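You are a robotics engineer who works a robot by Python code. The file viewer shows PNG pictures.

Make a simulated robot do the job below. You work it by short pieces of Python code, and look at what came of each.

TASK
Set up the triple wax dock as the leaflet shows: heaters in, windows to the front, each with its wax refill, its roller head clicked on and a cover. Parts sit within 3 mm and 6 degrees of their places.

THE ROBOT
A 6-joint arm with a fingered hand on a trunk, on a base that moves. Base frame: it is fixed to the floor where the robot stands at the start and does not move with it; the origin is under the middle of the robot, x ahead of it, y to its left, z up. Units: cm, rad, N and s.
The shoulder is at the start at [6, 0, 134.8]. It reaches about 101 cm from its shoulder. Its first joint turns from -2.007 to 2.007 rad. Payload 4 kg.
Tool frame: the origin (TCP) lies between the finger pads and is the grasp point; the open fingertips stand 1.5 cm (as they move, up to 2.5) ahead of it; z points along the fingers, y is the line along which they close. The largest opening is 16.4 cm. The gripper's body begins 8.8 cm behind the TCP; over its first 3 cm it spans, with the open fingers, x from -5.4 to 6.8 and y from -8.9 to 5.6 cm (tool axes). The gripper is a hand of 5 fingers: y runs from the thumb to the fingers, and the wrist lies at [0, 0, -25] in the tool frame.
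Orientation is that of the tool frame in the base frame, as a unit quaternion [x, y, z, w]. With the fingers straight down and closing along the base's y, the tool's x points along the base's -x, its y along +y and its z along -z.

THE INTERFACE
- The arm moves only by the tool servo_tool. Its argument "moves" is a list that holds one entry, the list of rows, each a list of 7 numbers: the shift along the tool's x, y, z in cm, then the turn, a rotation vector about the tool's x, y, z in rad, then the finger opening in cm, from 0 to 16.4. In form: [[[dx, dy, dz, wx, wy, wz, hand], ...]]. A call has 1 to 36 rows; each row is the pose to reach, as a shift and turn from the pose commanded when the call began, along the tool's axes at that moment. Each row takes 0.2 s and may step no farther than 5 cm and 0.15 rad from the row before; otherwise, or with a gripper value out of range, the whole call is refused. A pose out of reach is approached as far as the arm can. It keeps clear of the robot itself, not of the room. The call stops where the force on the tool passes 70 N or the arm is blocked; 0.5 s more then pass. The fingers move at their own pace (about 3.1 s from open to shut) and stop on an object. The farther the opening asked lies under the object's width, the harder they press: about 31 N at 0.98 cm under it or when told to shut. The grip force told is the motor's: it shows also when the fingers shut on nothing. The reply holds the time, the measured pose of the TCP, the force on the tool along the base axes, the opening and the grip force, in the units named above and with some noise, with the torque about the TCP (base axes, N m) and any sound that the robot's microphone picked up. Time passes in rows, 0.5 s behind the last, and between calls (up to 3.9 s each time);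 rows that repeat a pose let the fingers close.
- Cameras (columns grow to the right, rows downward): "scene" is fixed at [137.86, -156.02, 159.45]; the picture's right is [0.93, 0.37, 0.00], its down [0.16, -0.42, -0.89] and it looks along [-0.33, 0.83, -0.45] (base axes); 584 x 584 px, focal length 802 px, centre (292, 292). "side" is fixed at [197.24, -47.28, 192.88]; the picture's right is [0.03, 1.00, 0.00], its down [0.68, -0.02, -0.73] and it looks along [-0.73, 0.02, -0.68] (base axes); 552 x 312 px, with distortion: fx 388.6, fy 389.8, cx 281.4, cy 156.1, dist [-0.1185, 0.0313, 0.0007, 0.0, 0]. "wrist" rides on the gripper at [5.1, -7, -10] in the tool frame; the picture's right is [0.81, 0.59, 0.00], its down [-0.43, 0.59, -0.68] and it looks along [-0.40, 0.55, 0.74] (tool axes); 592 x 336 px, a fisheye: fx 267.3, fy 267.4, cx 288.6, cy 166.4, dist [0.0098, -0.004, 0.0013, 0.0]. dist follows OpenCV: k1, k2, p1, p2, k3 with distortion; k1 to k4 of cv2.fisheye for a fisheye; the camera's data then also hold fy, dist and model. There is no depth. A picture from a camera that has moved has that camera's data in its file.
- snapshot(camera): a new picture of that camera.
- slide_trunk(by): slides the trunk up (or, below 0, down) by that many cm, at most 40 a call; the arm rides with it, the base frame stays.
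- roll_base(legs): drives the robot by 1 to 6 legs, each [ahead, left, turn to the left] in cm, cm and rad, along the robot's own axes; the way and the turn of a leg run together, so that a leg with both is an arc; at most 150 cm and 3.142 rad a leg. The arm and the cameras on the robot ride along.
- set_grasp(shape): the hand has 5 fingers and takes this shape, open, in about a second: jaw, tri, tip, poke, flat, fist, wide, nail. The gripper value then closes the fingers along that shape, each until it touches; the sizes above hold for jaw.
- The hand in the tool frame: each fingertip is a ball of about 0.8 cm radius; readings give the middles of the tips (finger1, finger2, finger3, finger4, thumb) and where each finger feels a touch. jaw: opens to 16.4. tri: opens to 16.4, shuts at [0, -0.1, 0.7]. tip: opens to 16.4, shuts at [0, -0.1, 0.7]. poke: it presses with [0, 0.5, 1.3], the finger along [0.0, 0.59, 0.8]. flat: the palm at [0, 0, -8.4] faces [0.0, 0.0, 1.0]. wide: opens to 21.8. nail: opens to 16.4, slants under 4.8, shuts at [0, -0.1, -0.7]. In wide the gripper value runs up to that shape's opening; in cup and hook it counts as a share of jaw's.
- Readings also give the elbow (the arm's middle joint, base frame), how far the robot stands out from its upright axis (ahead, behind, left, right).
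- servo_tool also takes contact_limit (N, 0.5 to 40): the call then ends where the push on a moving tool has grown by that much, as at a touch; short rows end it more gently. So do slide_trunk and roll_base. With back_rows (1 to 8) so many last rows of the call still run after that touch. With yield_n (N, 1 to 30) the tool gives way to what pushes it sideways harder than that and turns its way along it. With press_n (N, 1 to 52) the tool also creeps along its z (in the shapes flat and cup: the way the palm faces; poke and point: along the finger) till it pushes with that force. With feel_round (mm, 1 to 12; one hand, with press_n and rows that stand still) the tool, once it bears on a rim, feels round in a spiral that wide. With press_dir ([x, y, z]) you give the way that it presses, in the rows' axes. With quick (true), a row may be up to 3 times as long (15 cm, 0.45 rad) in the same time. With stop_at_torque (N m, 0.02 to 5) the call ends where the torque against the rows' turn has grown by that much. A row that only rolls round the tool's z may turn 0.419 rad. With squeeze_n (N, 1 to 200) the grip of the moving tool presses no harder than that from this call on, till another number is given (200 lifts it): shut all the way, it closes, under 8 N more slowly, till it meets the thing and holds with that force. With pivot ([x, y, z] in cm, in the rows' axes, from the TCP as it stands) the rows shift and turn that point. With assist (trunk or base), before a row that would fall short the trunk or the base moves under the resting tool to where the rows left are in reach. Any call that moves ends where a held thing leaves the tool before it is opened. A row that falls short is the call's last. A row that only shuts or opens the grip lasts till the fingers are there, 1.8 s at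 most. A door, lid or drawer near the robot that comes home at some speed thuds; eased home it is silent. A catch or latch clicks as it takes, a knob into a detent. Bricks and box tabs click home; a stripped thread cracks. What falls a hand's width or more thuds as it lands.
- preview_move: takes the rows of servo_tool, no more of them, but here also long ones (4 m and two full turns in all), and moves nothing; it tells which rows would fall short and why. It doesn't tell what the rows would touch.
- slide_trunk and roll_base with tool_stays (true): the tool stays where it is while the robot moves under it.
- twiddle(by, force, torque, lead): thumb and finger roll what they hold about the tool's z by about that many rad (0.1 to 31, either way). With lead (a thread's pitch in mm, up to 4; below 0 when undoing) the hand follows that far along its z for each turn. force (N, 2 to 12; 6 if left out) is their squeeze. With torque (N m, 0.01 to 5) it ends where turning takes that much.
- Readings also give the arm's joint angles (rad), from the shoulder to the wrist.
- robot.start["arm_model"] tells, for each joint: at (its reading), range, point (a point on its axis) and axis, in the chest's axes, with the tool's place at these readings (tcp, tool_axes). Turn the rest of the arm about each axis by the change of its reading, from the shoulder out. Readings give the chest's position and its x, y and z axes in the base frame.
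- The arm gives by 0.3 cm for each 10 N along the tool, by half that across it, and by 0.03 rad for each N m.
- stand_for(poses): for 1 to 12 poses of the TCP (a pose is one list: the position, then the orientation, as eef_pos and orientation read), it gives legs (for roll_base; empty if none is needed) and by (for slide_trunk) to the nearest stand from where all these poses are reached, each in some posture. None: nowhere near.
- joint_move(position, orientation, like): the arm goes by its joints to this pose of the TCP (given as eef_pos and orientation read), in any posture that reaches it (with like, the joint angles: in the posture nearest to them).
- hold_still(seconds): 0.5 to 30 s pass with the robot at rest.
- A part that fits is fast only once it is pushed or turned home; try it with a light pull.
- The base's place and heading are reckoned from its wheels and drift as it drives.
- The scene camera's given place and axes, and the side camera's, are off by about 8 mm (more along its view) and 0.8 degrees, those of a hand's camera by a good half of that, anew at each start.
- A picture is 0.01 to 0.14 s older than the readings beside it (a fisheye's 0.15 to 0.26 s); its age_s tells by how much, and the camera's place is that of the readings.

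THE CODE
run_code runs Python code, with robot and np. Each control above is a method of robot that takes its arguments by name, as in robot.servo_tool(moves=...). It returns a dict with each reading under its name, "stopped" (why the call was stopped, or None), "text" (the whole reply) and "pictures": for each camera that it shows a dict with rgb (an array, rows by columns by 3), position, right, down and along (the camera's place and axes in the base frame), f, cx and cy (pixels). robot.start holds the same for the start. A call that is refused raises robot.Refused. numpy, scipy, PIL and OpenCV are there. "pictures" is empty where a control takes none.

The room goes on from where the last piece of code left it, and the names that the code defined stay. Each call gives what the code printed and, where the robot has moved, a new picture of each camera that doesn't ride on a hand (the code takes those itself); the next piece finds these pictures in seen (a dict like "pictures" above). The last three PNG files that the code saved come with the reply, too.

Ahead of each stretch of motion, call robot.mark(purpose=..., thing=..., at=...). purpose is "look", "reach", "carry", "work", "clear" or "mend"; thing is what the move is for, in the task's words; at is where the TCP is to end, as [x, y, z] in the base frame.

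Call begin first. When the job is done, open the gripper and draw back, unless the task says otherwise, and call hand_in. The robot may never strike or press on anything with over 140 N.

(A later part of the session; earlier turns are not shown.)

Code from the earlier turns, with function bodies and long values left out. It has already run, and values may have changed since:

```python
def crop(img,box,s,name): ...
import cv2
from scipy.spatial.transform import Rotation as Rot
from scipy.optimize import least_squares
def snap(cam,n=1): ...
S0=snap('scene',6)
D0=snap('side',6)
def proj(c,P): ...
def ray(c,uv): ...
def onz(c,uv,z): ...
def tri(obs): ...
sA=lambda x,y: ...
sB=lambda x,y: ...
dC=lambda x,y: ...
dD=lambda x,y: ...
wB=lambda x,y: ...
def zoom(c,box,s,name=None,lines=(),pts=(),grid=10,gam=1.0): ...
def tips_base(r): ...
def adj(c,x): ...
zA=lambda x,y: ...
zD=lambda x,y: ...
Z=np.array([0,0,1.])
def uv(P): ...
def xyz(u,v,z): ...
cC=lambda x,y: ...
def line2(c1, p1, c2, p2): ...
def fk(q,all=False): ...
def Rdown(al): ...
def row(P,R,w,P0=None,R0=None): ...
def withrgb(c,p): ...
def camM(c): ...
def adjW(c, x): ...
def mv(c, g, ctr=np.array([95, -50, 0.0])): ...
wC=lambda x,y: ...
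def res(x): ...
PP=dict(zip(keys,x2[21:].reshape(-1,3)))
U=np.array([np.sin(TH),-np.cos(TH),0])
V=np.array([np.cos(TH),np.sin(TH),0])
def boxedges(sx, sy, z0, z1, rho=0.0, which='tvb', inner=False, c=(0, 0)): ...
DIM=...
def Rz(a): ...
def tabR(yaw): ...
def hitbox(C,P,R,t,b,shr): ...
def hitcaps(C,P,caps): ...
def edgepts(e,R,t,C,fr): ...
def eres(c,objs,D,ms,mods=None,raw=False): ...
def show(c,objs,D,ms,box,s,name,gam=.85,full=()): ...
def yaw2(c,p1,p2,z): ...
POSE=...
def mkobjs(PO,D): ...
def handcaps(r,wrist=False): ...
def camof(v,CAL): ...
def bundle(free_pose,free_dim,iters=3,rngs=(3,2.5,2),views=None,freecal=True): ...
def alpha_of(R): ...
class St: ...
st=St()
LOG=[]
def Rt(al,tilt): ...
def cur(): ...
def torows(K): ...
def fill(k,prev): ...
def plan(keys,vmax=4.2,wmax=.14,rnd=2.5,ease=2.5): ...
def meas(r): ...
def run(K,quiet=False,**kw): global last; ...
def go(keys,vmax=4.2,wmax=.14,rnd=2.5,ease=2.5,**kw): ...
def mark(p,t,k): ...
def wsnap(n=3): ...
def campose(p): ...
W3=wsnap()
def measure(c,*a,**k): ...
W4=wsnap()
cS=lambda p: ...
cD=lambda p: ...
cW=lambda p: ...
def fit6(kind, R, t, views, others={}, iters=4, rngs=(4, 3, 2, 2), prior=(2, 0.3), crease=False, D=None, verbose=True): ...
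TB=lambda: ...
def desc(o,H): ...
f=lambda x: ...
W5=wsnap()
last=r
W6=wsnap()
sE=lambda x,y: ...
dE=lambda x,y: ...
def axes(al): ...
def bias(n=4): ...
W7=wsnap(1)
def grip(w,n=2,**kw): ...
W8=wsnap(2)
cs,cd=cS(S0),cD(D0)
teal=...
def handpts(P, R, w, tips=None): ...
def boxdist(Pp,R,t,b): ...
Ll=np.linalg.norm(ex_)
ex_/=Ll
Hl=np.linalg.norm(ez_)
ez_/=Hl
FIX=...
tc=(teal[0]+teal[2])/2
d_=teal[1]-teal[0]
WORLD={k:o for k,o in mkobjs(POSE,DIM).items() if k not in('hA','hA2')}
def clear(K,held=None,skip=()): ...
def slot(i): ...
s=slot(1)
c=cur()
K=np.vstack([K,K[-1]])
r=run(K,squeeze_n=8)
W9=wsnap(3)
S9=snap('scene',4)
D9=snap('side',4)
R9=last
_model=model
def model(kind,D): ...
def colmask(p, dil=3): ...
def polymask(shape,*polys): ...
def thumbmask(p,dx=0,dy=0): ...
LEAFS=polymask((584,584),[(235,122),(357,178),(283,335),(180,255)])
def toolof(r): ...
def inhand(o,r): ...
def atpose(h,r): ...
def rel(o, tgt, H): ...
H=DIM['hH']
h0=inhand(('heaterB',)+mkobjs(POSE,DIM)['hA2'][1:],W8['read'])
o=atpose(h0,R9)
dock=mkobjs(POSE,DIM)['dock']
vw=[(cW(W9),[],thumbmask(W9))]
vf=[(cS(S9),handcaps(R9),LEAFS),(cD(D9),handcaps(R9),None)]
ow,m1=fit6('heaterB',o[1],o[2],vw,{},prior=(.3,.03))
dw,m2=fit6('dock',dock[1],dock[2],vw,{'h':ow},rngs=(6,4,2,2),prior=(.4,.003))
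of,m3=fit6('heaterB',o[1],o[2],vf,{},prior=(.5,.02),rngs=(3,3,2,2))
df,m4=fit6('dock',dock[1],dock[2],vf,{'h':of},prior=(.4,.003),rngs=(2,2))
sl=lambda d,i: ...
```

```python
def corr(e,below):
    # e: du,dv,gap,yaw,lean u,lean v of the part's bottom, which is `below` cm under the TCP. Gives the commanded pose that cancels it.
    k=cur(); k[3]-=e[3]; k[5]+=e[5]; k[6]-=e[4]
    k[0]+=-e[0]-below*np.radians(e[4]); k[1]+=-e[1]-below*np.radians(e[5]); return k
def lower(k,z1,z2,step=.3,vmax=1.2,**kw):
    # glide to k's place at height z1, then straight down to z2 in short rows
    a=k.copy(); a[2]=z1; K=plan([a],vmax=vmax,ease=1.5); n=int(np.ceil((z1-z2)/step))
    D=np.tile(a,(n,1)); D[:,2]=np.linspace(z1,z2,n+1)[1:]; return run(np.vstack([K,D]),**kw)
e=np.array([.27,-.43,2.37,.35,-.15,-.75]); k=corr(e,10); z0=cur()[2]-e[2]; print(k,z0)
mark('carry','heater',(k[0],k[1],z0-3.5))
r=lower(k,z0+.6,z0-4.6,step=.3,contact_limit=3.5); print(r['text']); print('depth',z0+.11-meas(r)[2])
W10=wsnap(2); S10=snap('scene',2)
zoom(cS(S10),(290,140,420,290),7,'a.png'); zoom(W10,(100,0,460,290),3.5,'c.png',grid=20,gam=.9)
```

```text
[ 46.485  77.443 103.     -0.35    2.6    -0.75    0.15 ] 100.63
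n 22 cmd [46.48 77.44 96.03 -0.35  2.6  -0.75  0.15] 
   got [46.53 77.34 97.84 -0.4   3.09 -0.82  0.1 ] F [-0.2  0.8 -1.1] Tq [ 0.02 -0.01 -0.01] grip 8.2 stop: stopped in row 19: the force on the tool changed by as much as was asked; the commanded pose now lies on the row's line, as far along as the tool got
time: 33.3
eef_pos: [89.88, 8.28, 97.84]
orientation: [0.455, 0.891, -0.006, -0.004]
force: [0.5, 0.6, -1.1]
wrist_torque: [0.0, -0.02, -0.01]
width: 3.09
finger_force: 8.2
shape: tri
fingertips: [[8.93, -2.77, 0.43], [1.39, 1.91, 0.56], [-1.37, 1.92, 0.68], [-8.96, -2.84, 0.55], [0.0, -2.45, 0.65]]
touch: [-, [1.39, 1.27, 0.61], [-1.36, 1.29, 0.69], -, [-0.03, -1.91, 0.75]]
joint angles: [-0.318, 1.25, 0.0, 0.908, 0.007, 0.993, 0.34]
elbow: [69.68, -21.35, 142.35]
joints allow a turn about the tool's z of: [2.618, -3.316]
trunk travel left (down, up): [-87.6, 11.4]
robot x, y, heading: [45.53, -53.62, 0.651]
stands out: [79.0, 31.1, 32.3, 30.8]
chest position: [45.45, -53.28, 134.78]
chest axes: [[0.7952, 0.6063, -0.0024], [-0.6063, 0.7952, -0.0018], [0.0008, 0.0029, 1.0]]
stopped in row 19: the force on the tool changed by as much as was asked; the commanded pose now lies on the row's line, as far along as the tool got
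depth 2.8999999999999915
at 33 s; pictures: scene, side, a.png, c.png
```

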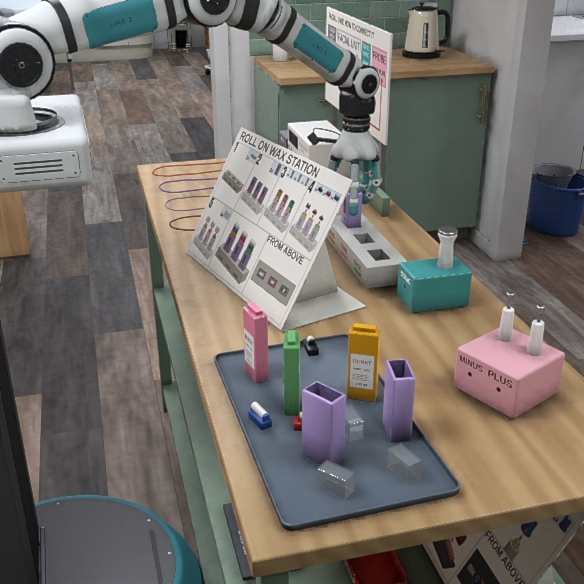

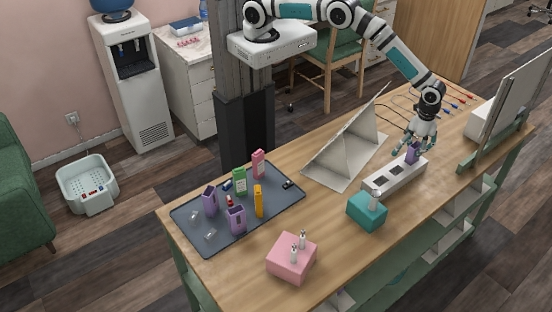

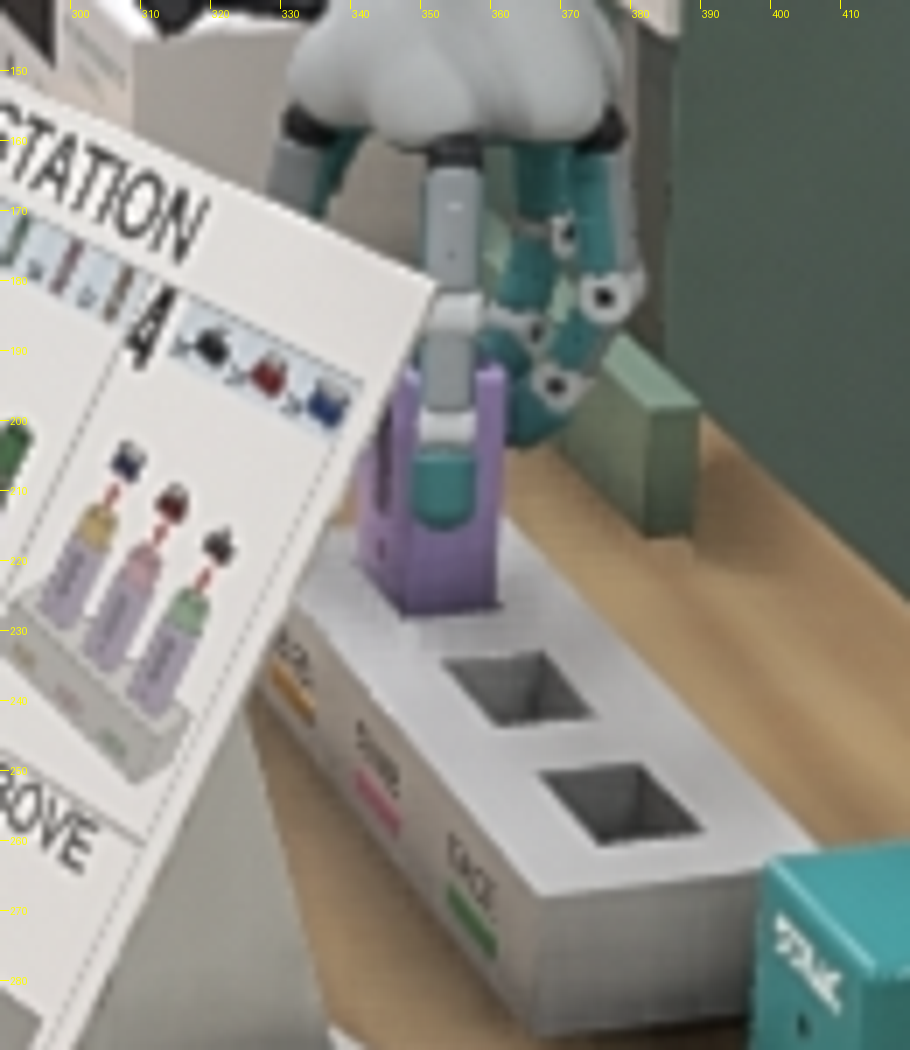

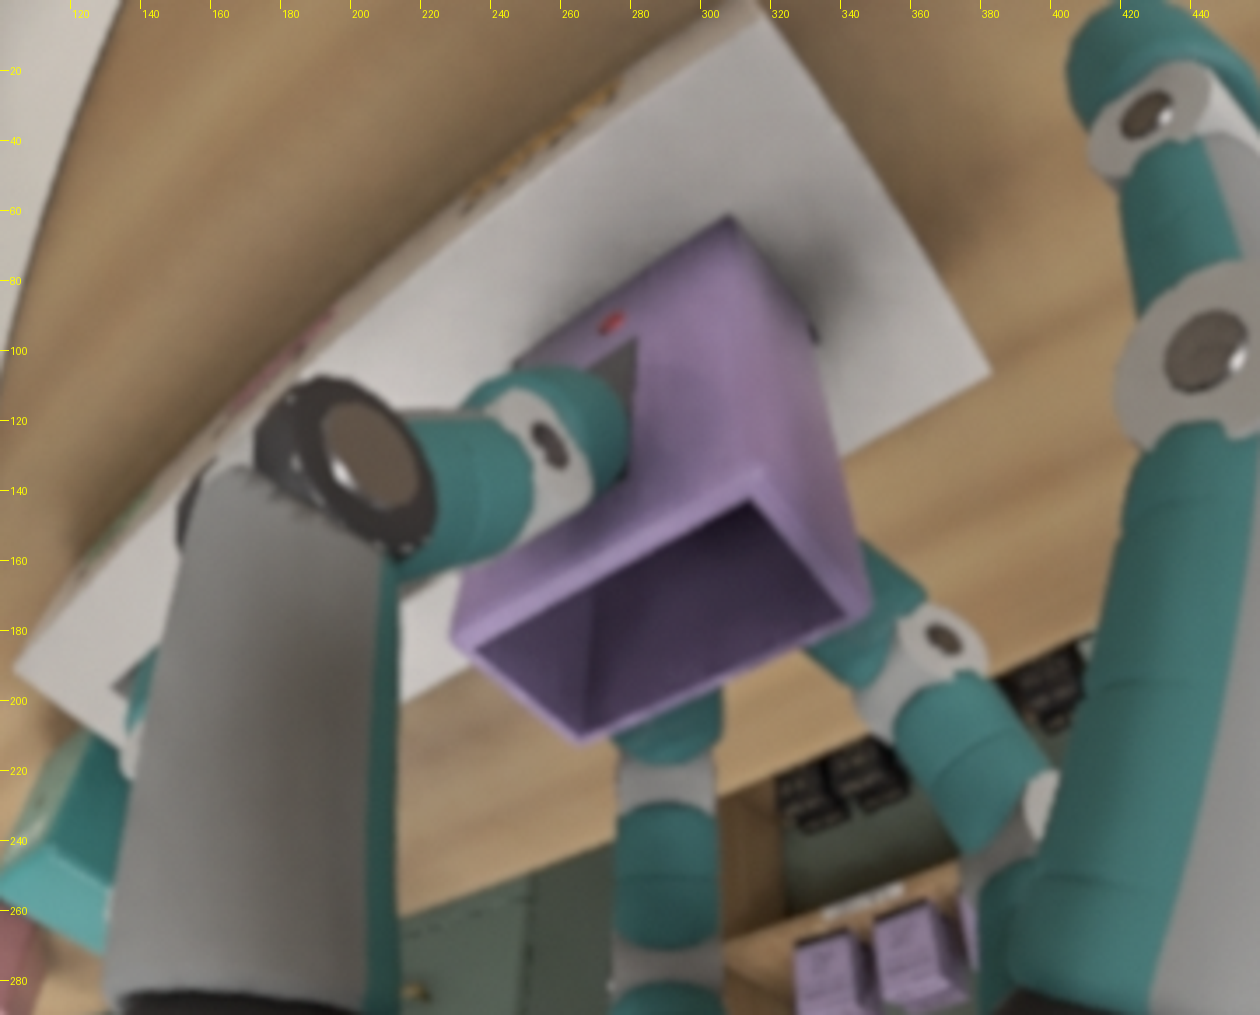

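```python
BIAS=np.array([.07,-.12,.1])
def run(K,quiet=False,**kw):
    global last
    K=np.asarray(K,float); assert len(K)<=36,len(K); k0=cur()
    r=robot.servo_tool(moves=[torows(K)],**kw); last=r; k=K[-1].copy(); st.al=np.radians(k[3]); m=meas(r)
    LOG.append((k.copy(),m,r['stopped'],kw,r['joint angles'],r['force']))
    if r['stopped']:
        Q=np.vstack([k0,K]); Q=np.concatenate([np.linspace(Q[i],Q[i+1],30) for i in range(len(Q)-1)]); k=Q[np.argmin(np.linalg.norm(Q[:,:3]-(m[:3]-BIAS),axis=1))]; k[4]=K[-1][4]
    if 'press_n' in kw: k[2]=m[2]-BIAS[2]-.03*max(0,r['force'][2])
    if 'feel_round' in kw or 'yield_n' in kw: k[:2]=m[:2]-BIAS[:2]
    st.P=xyz(*k[:3]); st.al=np.radians(k[3]); st.w=float(k[4]); st.tilt=np.radians(k[5:7])
    if not quiet: print('n',len(K),'cmd',k.round(2),'\n   got',m.round(2),'F',uv(r['force']).round(1),'Tq',uv(r['wrist_torque']).round(2),'grip',r['finger_force'],'stop:',r['stopped'],[l for l in r['text'].split('\n') if l.startswith(('sound','touch','mean','heard')) or 'click' in l or 'thud' in l])
    return r
_plan=plan
def plan(keys,**kw):   # openings change by 0.3 cm or more, or not at all
    K=_plan(keys,**kw); w=st.w; end=K[-1,4]
    for i in range(len(K)):
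        if abs(K[i,4]-w)>=.35:
            w=K[i,4]
            if abs(end-w)<.35: w=end
        K[i,4]=w
    return K
def planfrom(k,keys,**kw):
    old=(st.P,st.al,st.w,st.tilt); st.P=xyz(*k[:3]); st.al=np.radians(k[3]); st.w=k[4]; st.tilt=np.radians(k[5:7])
    try: return plan(keys,**kw)
    finally: st.P,st.al,st.w,st.tilt=old
st.P=xyz(46.485,77.443,97.73); st.al=np.radians(-.35)
DOCKW=np.array([55.57,76.94,90.84])   # the dock as the wrist camera and the arm see it
WORLD['dock']=('dock',tabR(0),xyz(*DOCKW)); WORLD['h1']=('heater',tabR(0),xyz(55.57-8.92,76.94,87.85))
def pregrasp(a,al,z,yoff=.25):
    ex,ey=axes(al); p=np.array(a[:2])+yoff*ey-BIAS[:2]; return np.array([p[0],p[1],z,al])
k=cur(); k[2]-=.05; k[4]=5.2
mark('clear','heater',(k[0],k[1],104)); run([k],quiet=False)
g=pregrasp(POSE['hC'],POSE['hC'][2],102.5)
K=plan([(k[0],k[1],102.5,0,5.2,0,0),(58,77,114,0),(82,76,115.5,8),(g[0]-3,g[1]+3,110,g[3]),g],vmax=4.3,rnd=5); K=np.vstack([K,K[-1]]); print(len(K))
D_=np.array([np.r_[g[:2],z,g[3],w,0,0] for z,w in((99,5.2),(96.1,5.2),(96.1,3.2))]); clear(np.vstack([K,D_]),skip=('hC',)); print(robot.preview_move(moves=[torows(K)])['text'][:100])
```

```text
n 1 cmd [46.49 77.44 97.68 -0.35  5.2  -0.75  0.15] 
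   got [46.49 77.35 97.8  -0.4   5.05 -0.82  0.1 ] F [ 0.  -0.5 -0.5] Tq [-0.04  0.02  0.01] grip 0.2 stop: None []
26
clearance {('hand', 'h1'): (0.3, [46.0, 77.0, 98.0]), ('hand', 'leaflet'): (2.0, [88.0, 72.0, 115.0])}
every row is in reach
fingertips at the last pose, as now bent (base frame): [[97.7, -66.6, 103.6],
at 35 s; pictures: scene, side
```

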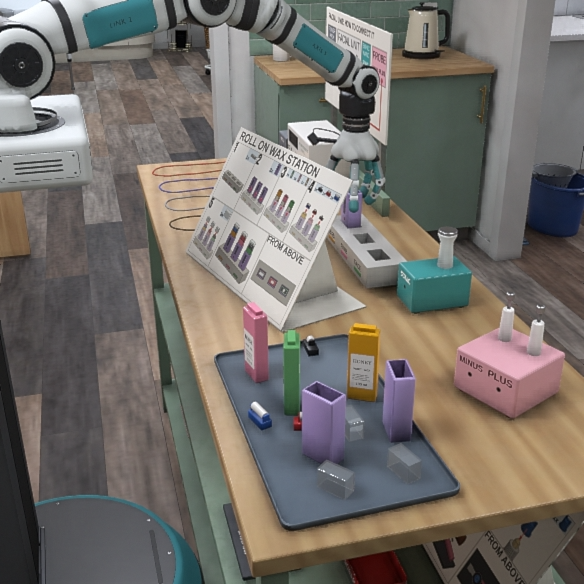

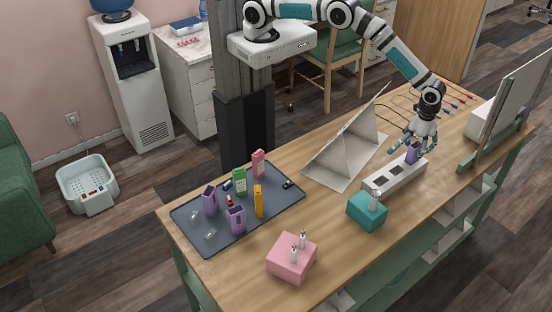

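```python
mark('reach','heater',(g[0],g[1],96.1)); r=run(K)
W11=wsnap(3); R11=last
def wmask(p): return thumbmask(p,-12,-10)|thumbmask(p,-6,-5)
def fitplanar(name,p,kind=None,rngs=(5,3,2,2),mask=None,z=None):
    # place of a part that stands on the tray, from one wrist picture
    kind0,R,t=WORLD[name]; kind=kind or kind0; c=cW(p); oth={k:o for k,o in WORLD.items() if k!=name}; x=np.zeros(4); mod={}
    P=lambda x:(kind,Rz(x[3])@R,t+x[0]*U+x[1]*V+x[2]*Z); mk=wmask(p) if mask is None else mask
    for rg in rngs:
        ms=measure(c,dict(oth,o=P(x)),DIM,['o'],rng=rg*1.3,mask=mk)
        def f(x):
            r=eres(c,{'o':P(x)},DIM,ms,mod)/.4; return np.r_[np.sign(r)*np.sqrt(2*np.log1p(r*r/2)),x/[.5,.5,.08,.1]]
        o=least_squares(f,x,x_scale=[.1,.1,.1,.01],max_nfev=12); x=o.x
    e=eres(c,{'o':P(x)},DIM,ms,mod,raw=True); ob=P(x); Rl=TB().T@ob[1]; out=np.r_[uv(ob[2])[:2],np.degrees(np.arctan2(Rl[1,0],Rl[0,0])),ob[2][2]]
    print(name,out.round(2),'shift',x[:3].round(2),round(np.degrees(x[3]),2),'n',len(e),'med',np.median(abs(e)).round(2)); WORLD[name]=(kind0,)+ob[1:]
    return out,ob,ms
a,ob_,ms=fitplanar('hC',W11); show(cW(W11),{'o':ob_},DIM,ms,(100,0,460,290),3.6,'a.png')
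S11=snap('scene',3); D11=snap('side',3); zoom(cS(S11),(320,160,420,290),8,'b.png')
```

```text
n 26 cmd [118.79  48.71 102.5   33.85   5.2    0.     0.  ] 
   got [118.95  48.67 102.63  33.78   4.97  -0.24   0.09] F [ 0.4 -0.3  0.5] Tq [-0.01  0.03  0.02] grip 0.1 stop: None []
hC [119.24  48.31  33.39  86.14] shift [ 0.24 -0.08 -0.02] -0.46 n 107 med 0.27
at 41 s; pictures: scene, side, a.png, b.png
```

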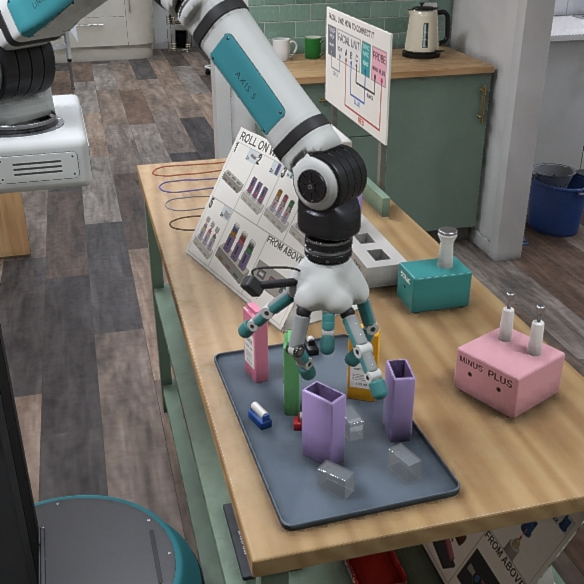

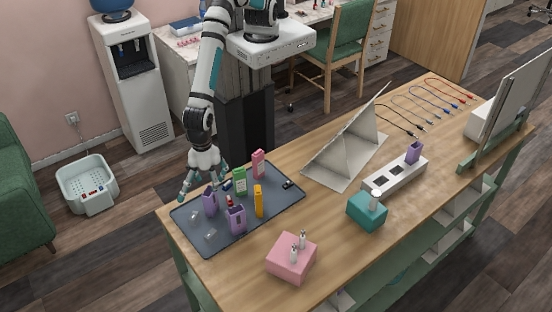

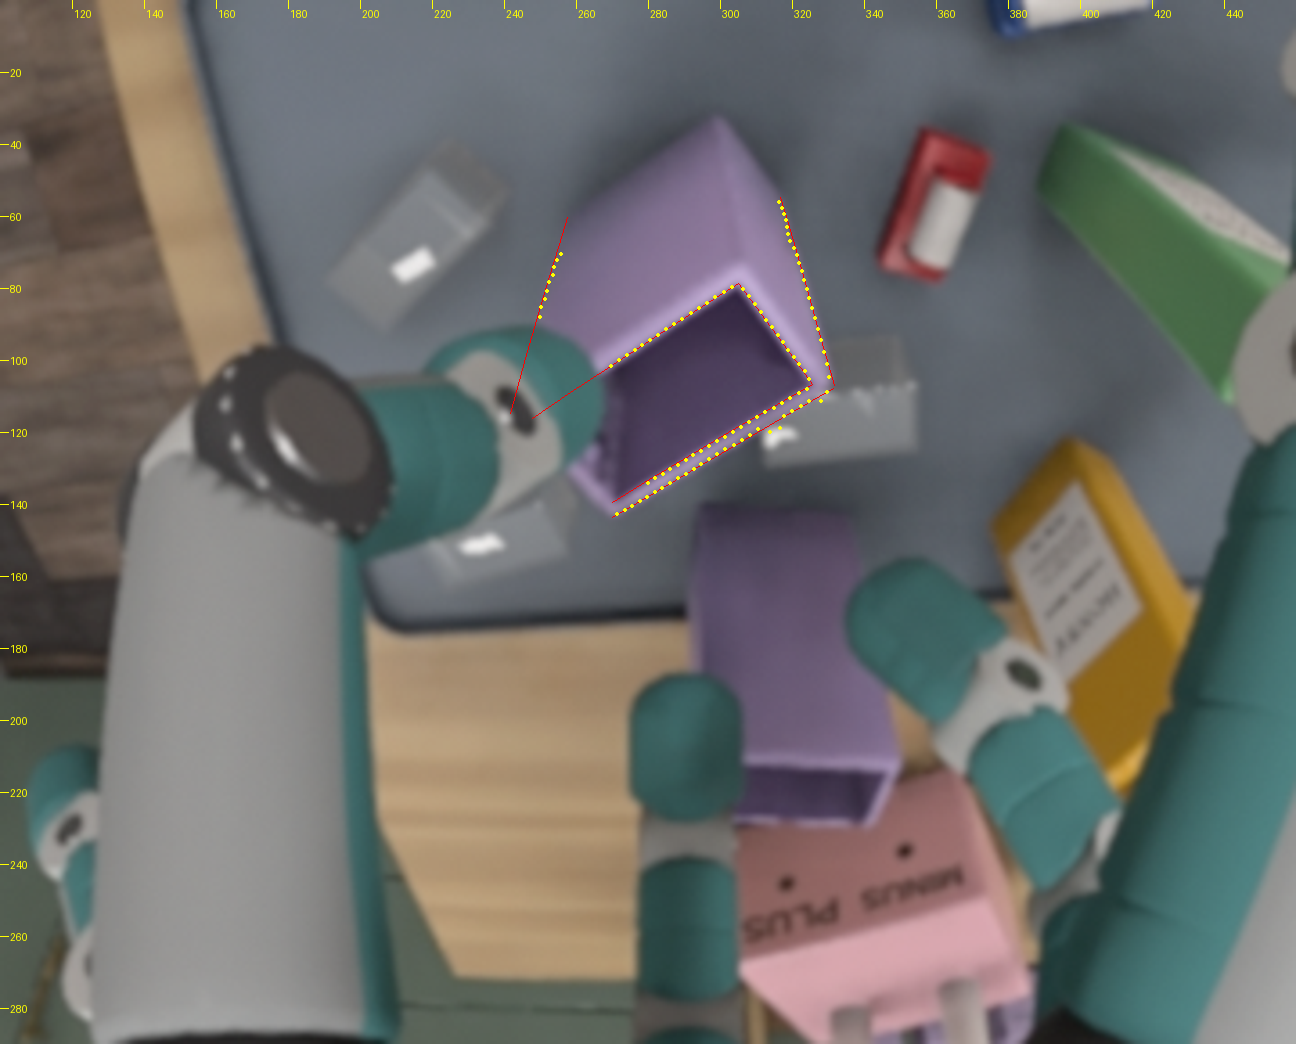

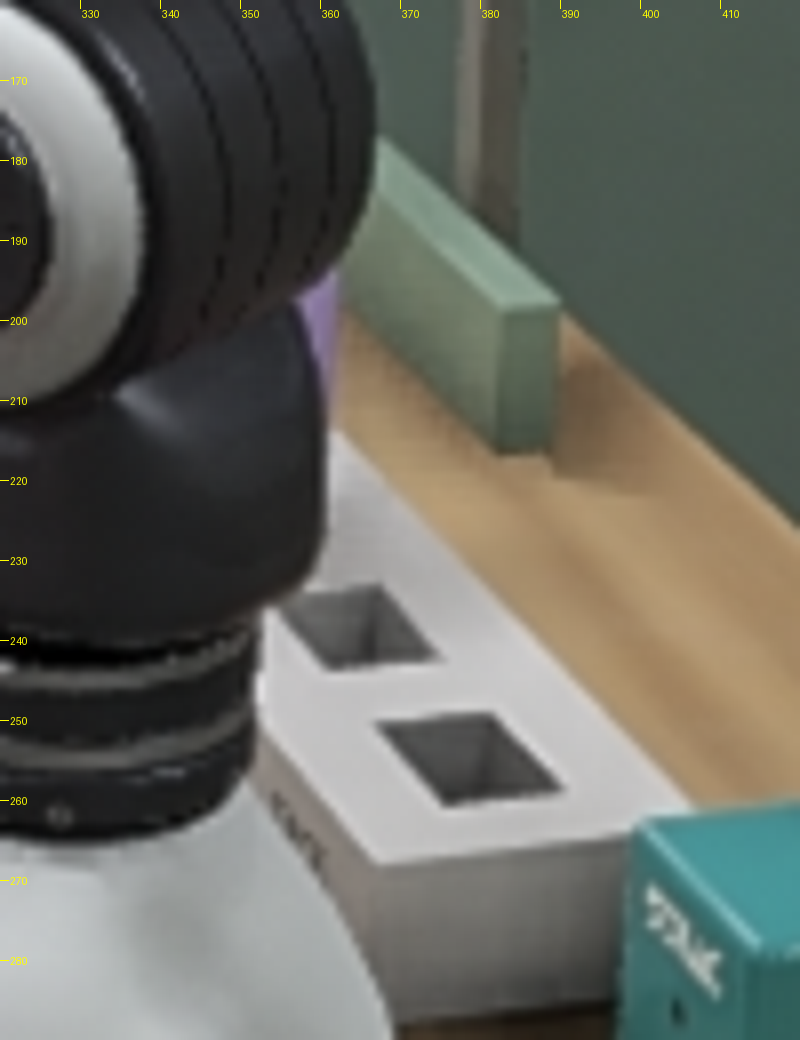

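```python
def descend_grip(g,wopen,wshut,sq,vmax=2.2):
    K=plan([np.r_[g,wopen,0,0]],vmax=vmax); k=K[-1].copy(); k[4]=wshut
    return run(np.vstack([K,K[-1],k,k]),squeeze_n=sq)
g=pregrasp(a,a[2],96.1); g[0]-=.06; mark('reach','heater',g)
r=descend_grip(g,5.2,2.6,5.5); print(r['fingertips']); R12=last
hold=inhand(('heaterB',)+WORLD['hC'][1:],last); print(hold[2])
def slotW(i): return DOCKW+[(i-2)*DIM['pitch'],0,0]
s=slotW(2); c=cur(); t=pregrasp(s,180,102.6)
K=plan([(c[0],c[1],110,c[3]+6),(100,64,115.3,105),(80,76,115.3,150),(s[0]+5,s[1],114,174),t],vmax=4,rnd=5); K=np.vstack([K,K[-1]]); print(len(K))
clear(K,(5.2,3.1,-1,10),skip=('hC',)); print(robot.preview_move(moves=[torows(K)])['text'][:300])
zoom(wsnap(1),(130,20,420,290),3,'c.png',grid=20)
```

```text
n 9 cmd [118.97  48.64  96.1   33.39   2.6    0.     0.  ] 
   got [118.86  48.49  96.2   33.2    3.21   0.     0.16] F [ 1.3  0.1 -0.2] Tq [0.03 0.   0.02] grip 5.5 stop: None ['mean force: [0.03, -0.17, 0.24]', 'touch: [-, [1.37, 1.26, 0.67], [-1.43, 1.36, 0.73], -, [0.08, -1.88, 0.69]]']
[[10.09, -3.23, -0.05], [1.42, 2.0, 0.68], [-1.37, 1.95, 0.66], [-10.07, -3.23, -0.2], [0.0, -2.41, 0.72]]
[-0.243 -0.383 10.06 ]
29
clearance {('part', 'red'): (3.2, [119.0, 49.0, 97.0]), ('part', 'red+'): (3.4, [119.0, 49.0, 96.0]), ('part', 'cov1'): (1.6, [119.0, 49.0, 99.0]), ('part', 'dock'): (1.8, [56.0, 77.0, 103.0]), ('hand', 'h1'): (3.0, [56.0, 77.0, 103.0])}
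every row is in reach
fingertips at the last pose, as now bent (base frame): [[103.2, -5.6, 102.7], [93.9, -1.7, 102.0], [92.2, 0.6, 102.0], [91.2, 10.7, 102.8], [96.6, 2.0, 102.0]]
at 44 s; pictures: scene, side, c.png
```

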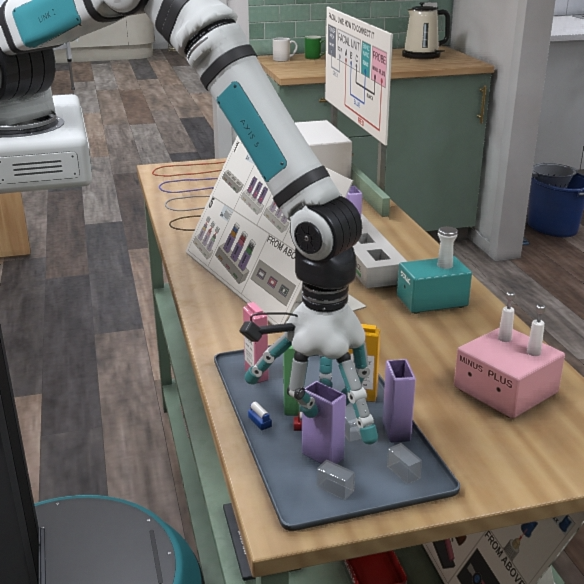

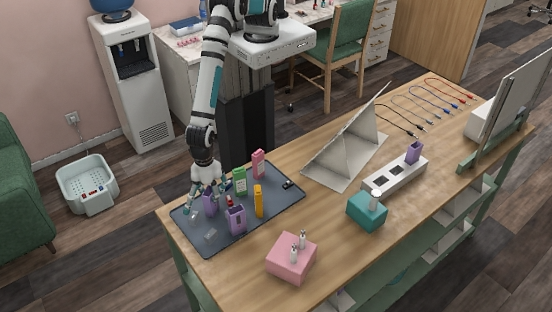

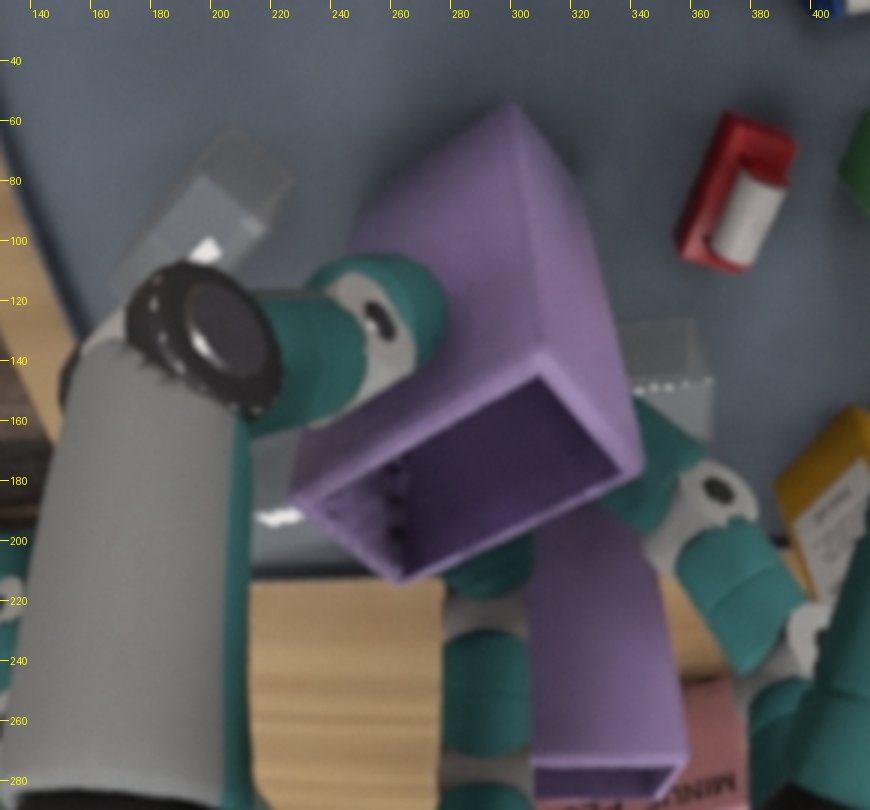

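```python
mark('carry','heater',(s[0],s[1],97.8)); r=run(K); WORLD.pop('hC')
def align(kind,hold,slot_i,tag,neigh={},usefixed=True):
    W=wsnap(3); S=snap('scene',3); D=snap('side',3); R=last; H=DIM['hH']
    o=atpose(hold,R); dock=WORLD['dock']; dock0=mkobjs(POSE,DIM)['dock']
    vw=[(cW(W),[],thumbmask(W))]; vf=[(cS(S),handcaps(R),LEAFS),(cD(D),handcaps(R),None)]
    oth={k:v for k,v in WORLD.items() if k in('h1','h2','h3')}
    ow,m1=fit6(kind,o[1],o[2],vw,{},prior=(.3,.02)); print('wrist',desc(ow,H))
    dw,m2=fit6('dock',dock[1],dock[2],vw,dict(oth,h=ow),rngs=(6,4,2,2),prior=(.4,.003)); print('dock',desc(dw,0))
    sh=dock0[2]-dw[2]; othf={k:(v[0],v[1],v[2]+dock0[2]-dock[2]) for k,v in oth.items()}
    of,m3=fit6(kind,ow[1],ow[2]+sh,vf,othf,prior=(.5,.02),rngs=(3,2,2)); print('fixed',desc(of,H))
    ew,ef=rel(ow,sl(dw,slot_i),H),rel(of,sl(dock0,slot_i),H); print('rel wrist',ew,'\nrel fixed',ef)
    show(cW(W),{'o':ow,'d':dw},DIM,m1[0]+[('d',)+m[1:] for m in m2[0]],(110,0,440,240),4,'a.png'); show(cS(S),{'o':of},DIM,m3[0],(320,150,410,285),8,'b.png')
    KEEP[tag]=(W,S,D,R,ow,dw,of); return ew,ef
KEEP={}
ew,ef=align('heaterB',hold,2,'h2')
```

```text
n 29 cmd [ 55.5   76.81 102.6  180.     2.6    0.     0.  ] 
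   got [ 55.82  76.8  102.73 179.96   3.21  -0.26   0.26] F [ 0.7 -0.7 -1.2] Tq [ 0.   -0.01  0.04] grip 5.4 stop: None ['touch: [-, [1.44, 1.35, 0.69], [-1.36, 1.27, 0.66], -, [0.01, -1.88, 0.7]]']
fit [(178, 0.46)] sd [0.02 0.01 0.03] [0.14 0.18 0.31]
wrist bottom [55.21 76.98 92.52] top [ 55.39  76.99 103.48] yaw 179.42 lean(u,v) [0.91 0.05]
fit [(226, 0.15)] sd [0.01 0.01 0.03] [0.12 0.16 0.07]
dock bottom [55.37 76.97 90.65] top [55.37 76.97 90.65] yaw -0.03 lean(u,v) [-0.06 -0.01]
fit [(50, 0.18), (16, 0.11)] sd [0.03 0.05 0.03] [0.4  0.26 0.44]
fixed bottom [55.64 76.61 92.7 ] top [ 55.8   76.6  103.66] yaw -179.78 lean(u,v) [ 0.86 -0.05]
rel wrist [-0.16   0.011  1.871 -0.548  0.977  0.056] 
rel fixed [-0.059  0.072  1.975  0.206  0.864 -0.048]
at 51 s; pictures: scene, side, a.png, b.png
```

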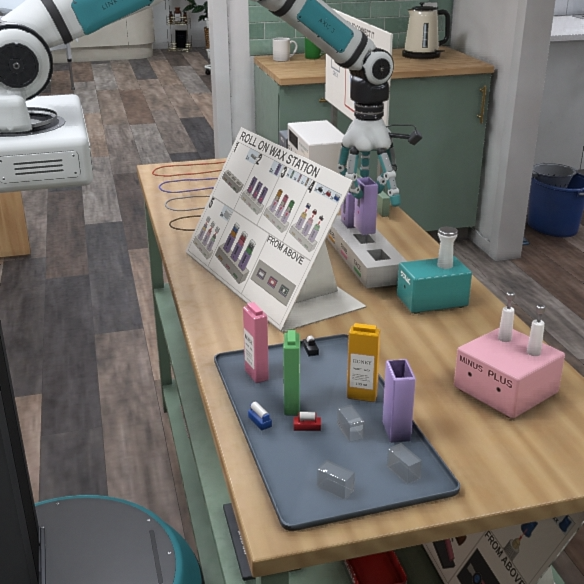

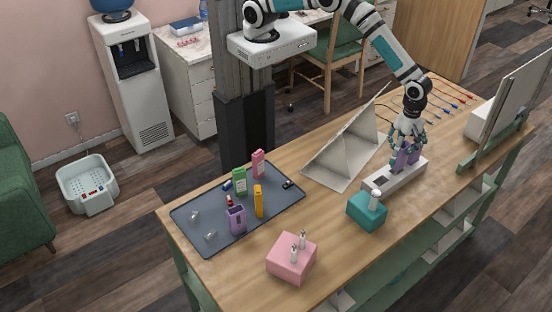

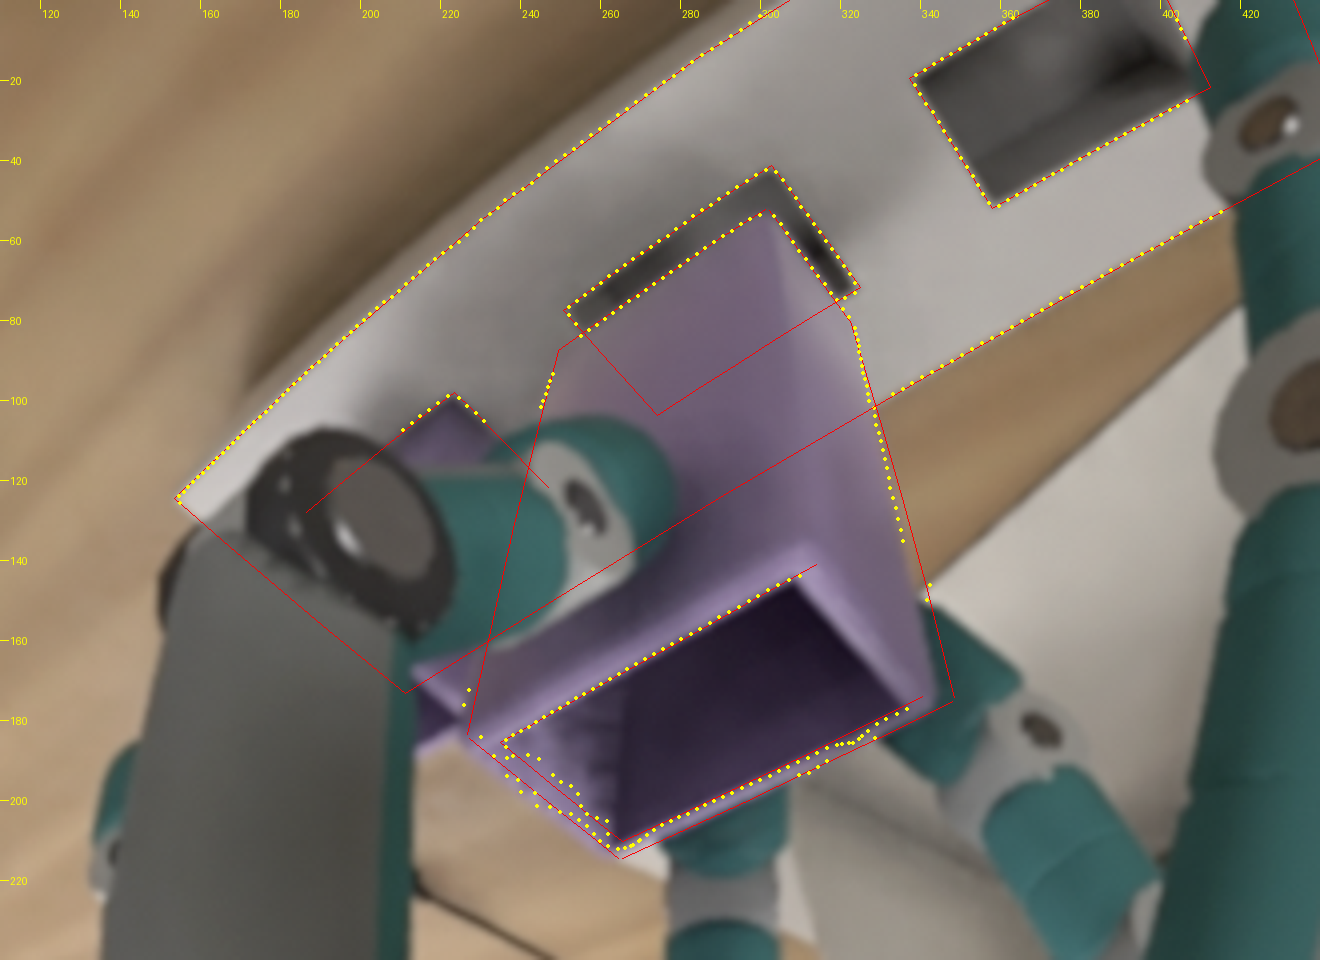

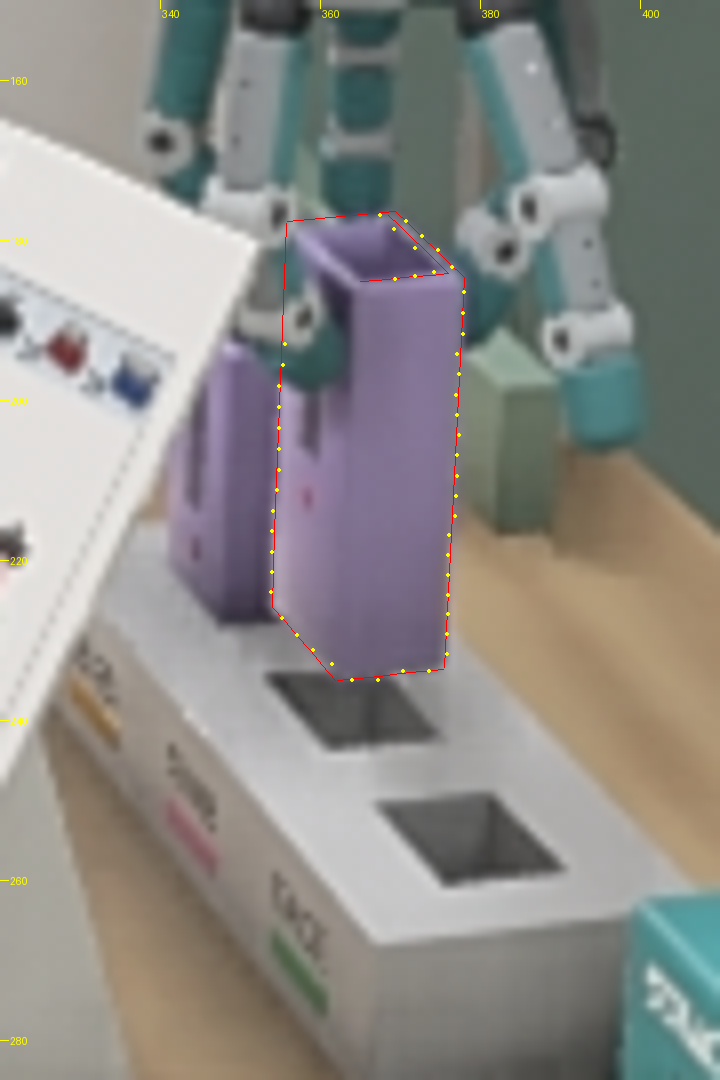

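```python
def align(kind,hold,slot_i,tag,pics=None):
    if pics is None: W=wsnap(3); S=snap('scene',3); D=snap('side',3); R=last
    else: W,S,D,R=pics
    H=DIM['hH']; o=atpose(hold,R); dock=WORLD['dock']; dock0=mkobjs(POSE,DIM)['dock']
    vw=[(cW(W),[],thumbmask(W))]; vf=[(cS(S),handcaps(R),LEAFS),(cD(D),handcaps(R),None)]
    oth={k:v for k,v in WORLD.items() if k in('h1','h2','h3')}
    o,_=fit6(kind,o[1],o[2],vw,{},prior=(.5,.004),rngs=(7,5,4),iters=3,verbose=False)
    ow,m1=fit6(kind,o[1],o[2],vw,{},prior=(.3,.02),rngs=(3,2,2,2)); print('wrist',desc(ow,H))
    dw,m2=fit6('dock',dock[1],dock[2],vw,dict(oth,h=ow),rngs=(6,4,2,2),prior=(.4,.003)); print('dock',desc(dw,0))
    sh=dock0[2]-dw[2]; othf={k:(v[0],v[1],v[2]+dock0[2]-dock[2]) for k,v in oth.items()}
    of,m3=fit6(kind,ow[1],ow[2]+sh,vf,othf,prior=(.5,.02),rngs=(3,2,2)); print('fixed',desc(of,H))
    ew,ef=rel(ow,sl(dw,slot_i),H),rel(of,sl(dock0,slot_i),H); print('rel wrist',ew,'\nrel fixed',ef)
    show(cW(W),{'o':ow,'d':dw},DIM,m1[0]+[('d',)+m[1:] for m in m2[0]],(110,0,440,240),4,'a.png'); show(cS(S),{'o':of},DIM,m3[0],(320,150,410,285),6,'b.png')
    KEEP[tag]=(W,S,D,R,ow,dw,of); return ew,ef
ew,ef=align('heaterB',hold,2,'h2',KEEP['h2'][:4])
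```

```text
fit [(201, 0.28)] sd [0.02 0.01 0.02] [0.08 0.1  0.24]
wrist bottom [55.24 76.99 92.58] top [ 55.18  77.03 103.54] yaw -179.62 lean(u,v) [-0.33  0.2 ]
fit [(226, 0.15)] sd [0.01 0.01 0.03] [0.12 0.16 0.07]
dock bottom [55.37 76.97 90.65] top [55.37 76.97 90.65] yaw -0.03 lean(u,v) [-0.06 -0.01]
fit [(50, 0.17), (15, 0.14)] sd [0.03 0.05 0.03] [0.43 0.26 0.44]
fixed bottom [55.64 76.61 92.69] top [ 55.76  76.62 103.65] yaw -179.66 lean(u,v) [0.61 0.05]
rel wrist [-0.132  0.024  1.933  0.412 -0.271  0.206] 
rel fixed [-0.055  0.072  1.961  0.327  0.606  0.046]
at 51 s; pictures: a.png, b.png
```

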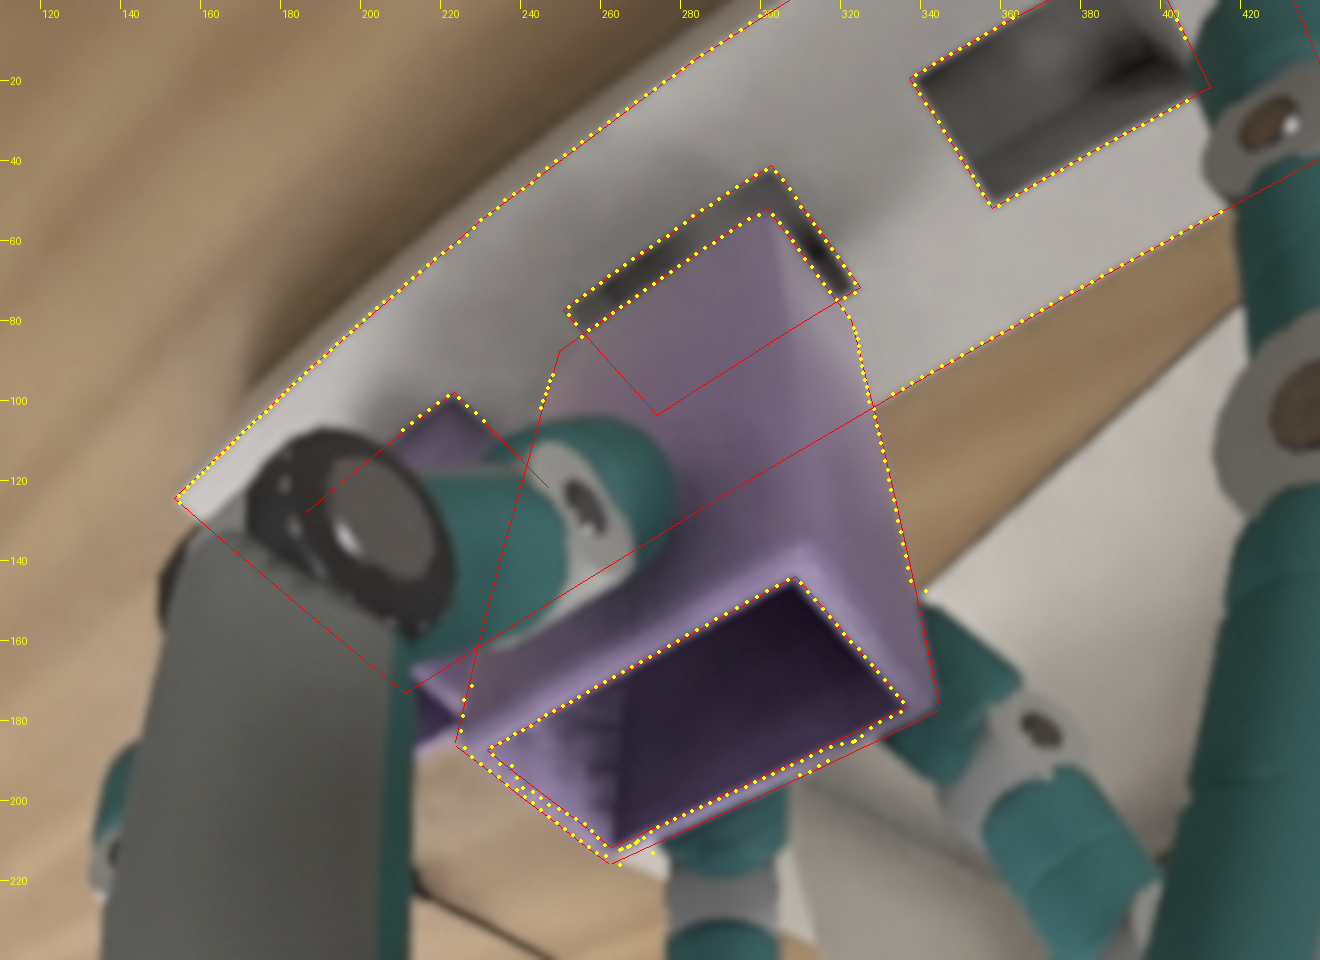

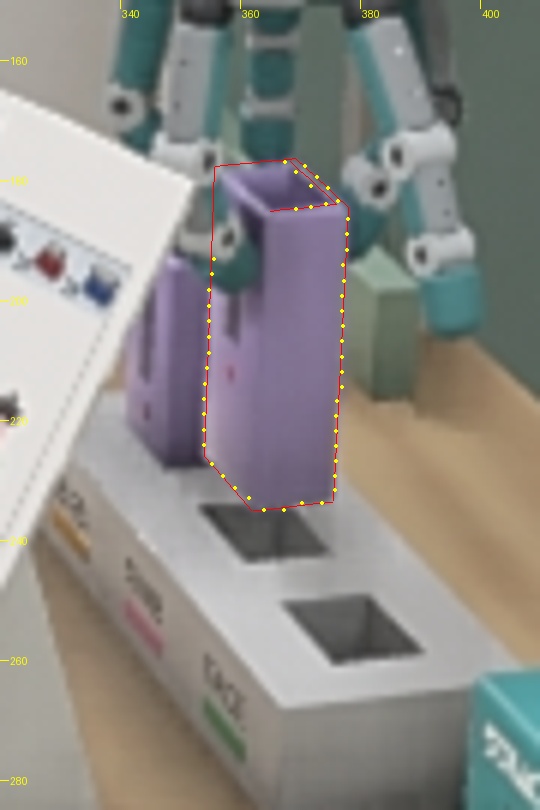

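```python
e=np.array([-.12,.04,1.94,.35,-.1,.1]); k=corr(e,10); z0=cur()[2]-e[2]; print(k,z0)
mark('carry','heater',(k[0],k[1],z0-3))
r=lower(k,z0+.6,z0-3.5,step=.3,contact_limit=3.); print('depth',z0+.11-meas(r)[2])
Wx=wsnap(1); Sx=snap('scene',2)
zoom(cS(Sx),(300,150,420,290),6,'a.png'); zoom(Wx,(100,0,460,290),2.5,'c.png',grid=20,gam=.9)
MC=np.mean([Rot.from_quat(p['read']['orientation']).as_matrix().T@camM(p) for p in (W3,W4,W5,W6,W7,W8,W9,W10,W11)],0); MC=Rot.from_matrix(MC).as_matrix()
for p in (W3,W4,W5,W6,W7,W8,W9,W10,W11,KEEP['h2'][0],Wx):
    Rc=camM(p)@MC.T; print((Rc.T@(p['position']-np.array(p['read']['eef_pos']))).round(2),np.degrees(Rot.from_matrix(Rc.T@Rot.from_quat(p['read']['orientation']).as_matrix()).as_rotvec()).round(2),np.degrees(uv(Rc[:,2])[:2]).round(2))
```

```text
[ 55.637  76.753 102.6   179.65    2.6     0.1     0.1  ] 100.66
n 17 cmd [ 55.64  76.75  97.64 179.65   2.6    0.1    0.1 ] 
   got [ 55.65  76.74  97.74 180.06   3.23  -0.26   0.25] F [ 0.1 -0.5 -0.2] Tq [ 0.02 -0.   -0.02] grip 5.6 stop: stopped in row 17: the force on the tool changed by as much as was asked; the commanded pose now lies on the row's line, as far along as the tool got ['touch: [-, [1.36, 1.4, 0.56], [-1.54, 1.23, 0.74], -, [0.01, -1.91, 0.65]]']
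depth 3.030000000000001
[ 5.14 -7.18 -9.91] [0.07 0.03 0.12] [ 0.19 -0.21]
[ 4.97 -7.08 -9.97] [-0.05  0.08 -0.11] [-0.11 -0.32]
[ 5.08 -7.16 -9.95] [0.09 0.07 0.13] [ 0.12 -0.11]
[  4.99  -7.11 -10.06] [ 0.07 -0.06 -0.11] [ 0.03 -0.03]
[ 5.09 -7.14 -9.99] [-0.03 -0.06  0.01] [0.07 0.14]
[ 5.1  -7.13 -9.99] [-0.02 -0.07  0.02] [0.07 0.16]
[  5.1   -7.06 -10.14] [-0.05 -0.05  0.05] [-0.05 -0.05]
[ 5.08 -7.18 -9.96] [-0.    0.07 -0.11] [-0.03 -0.82]
[ 5.15 -7.   -9.88] [-0.07 -0.01 -0.01] [-0.06 -0.31]
[ 4.8  -6.91 -9.97] [-0.12 -0.18 -0.04] [-0.07 -0.14]
[ 5.14 -6.9  -9.96] [-0.27 -0.03 -0.12] [-0.23  0.01]
at 55 s; pictures: scene, side, a.png, c.png
```

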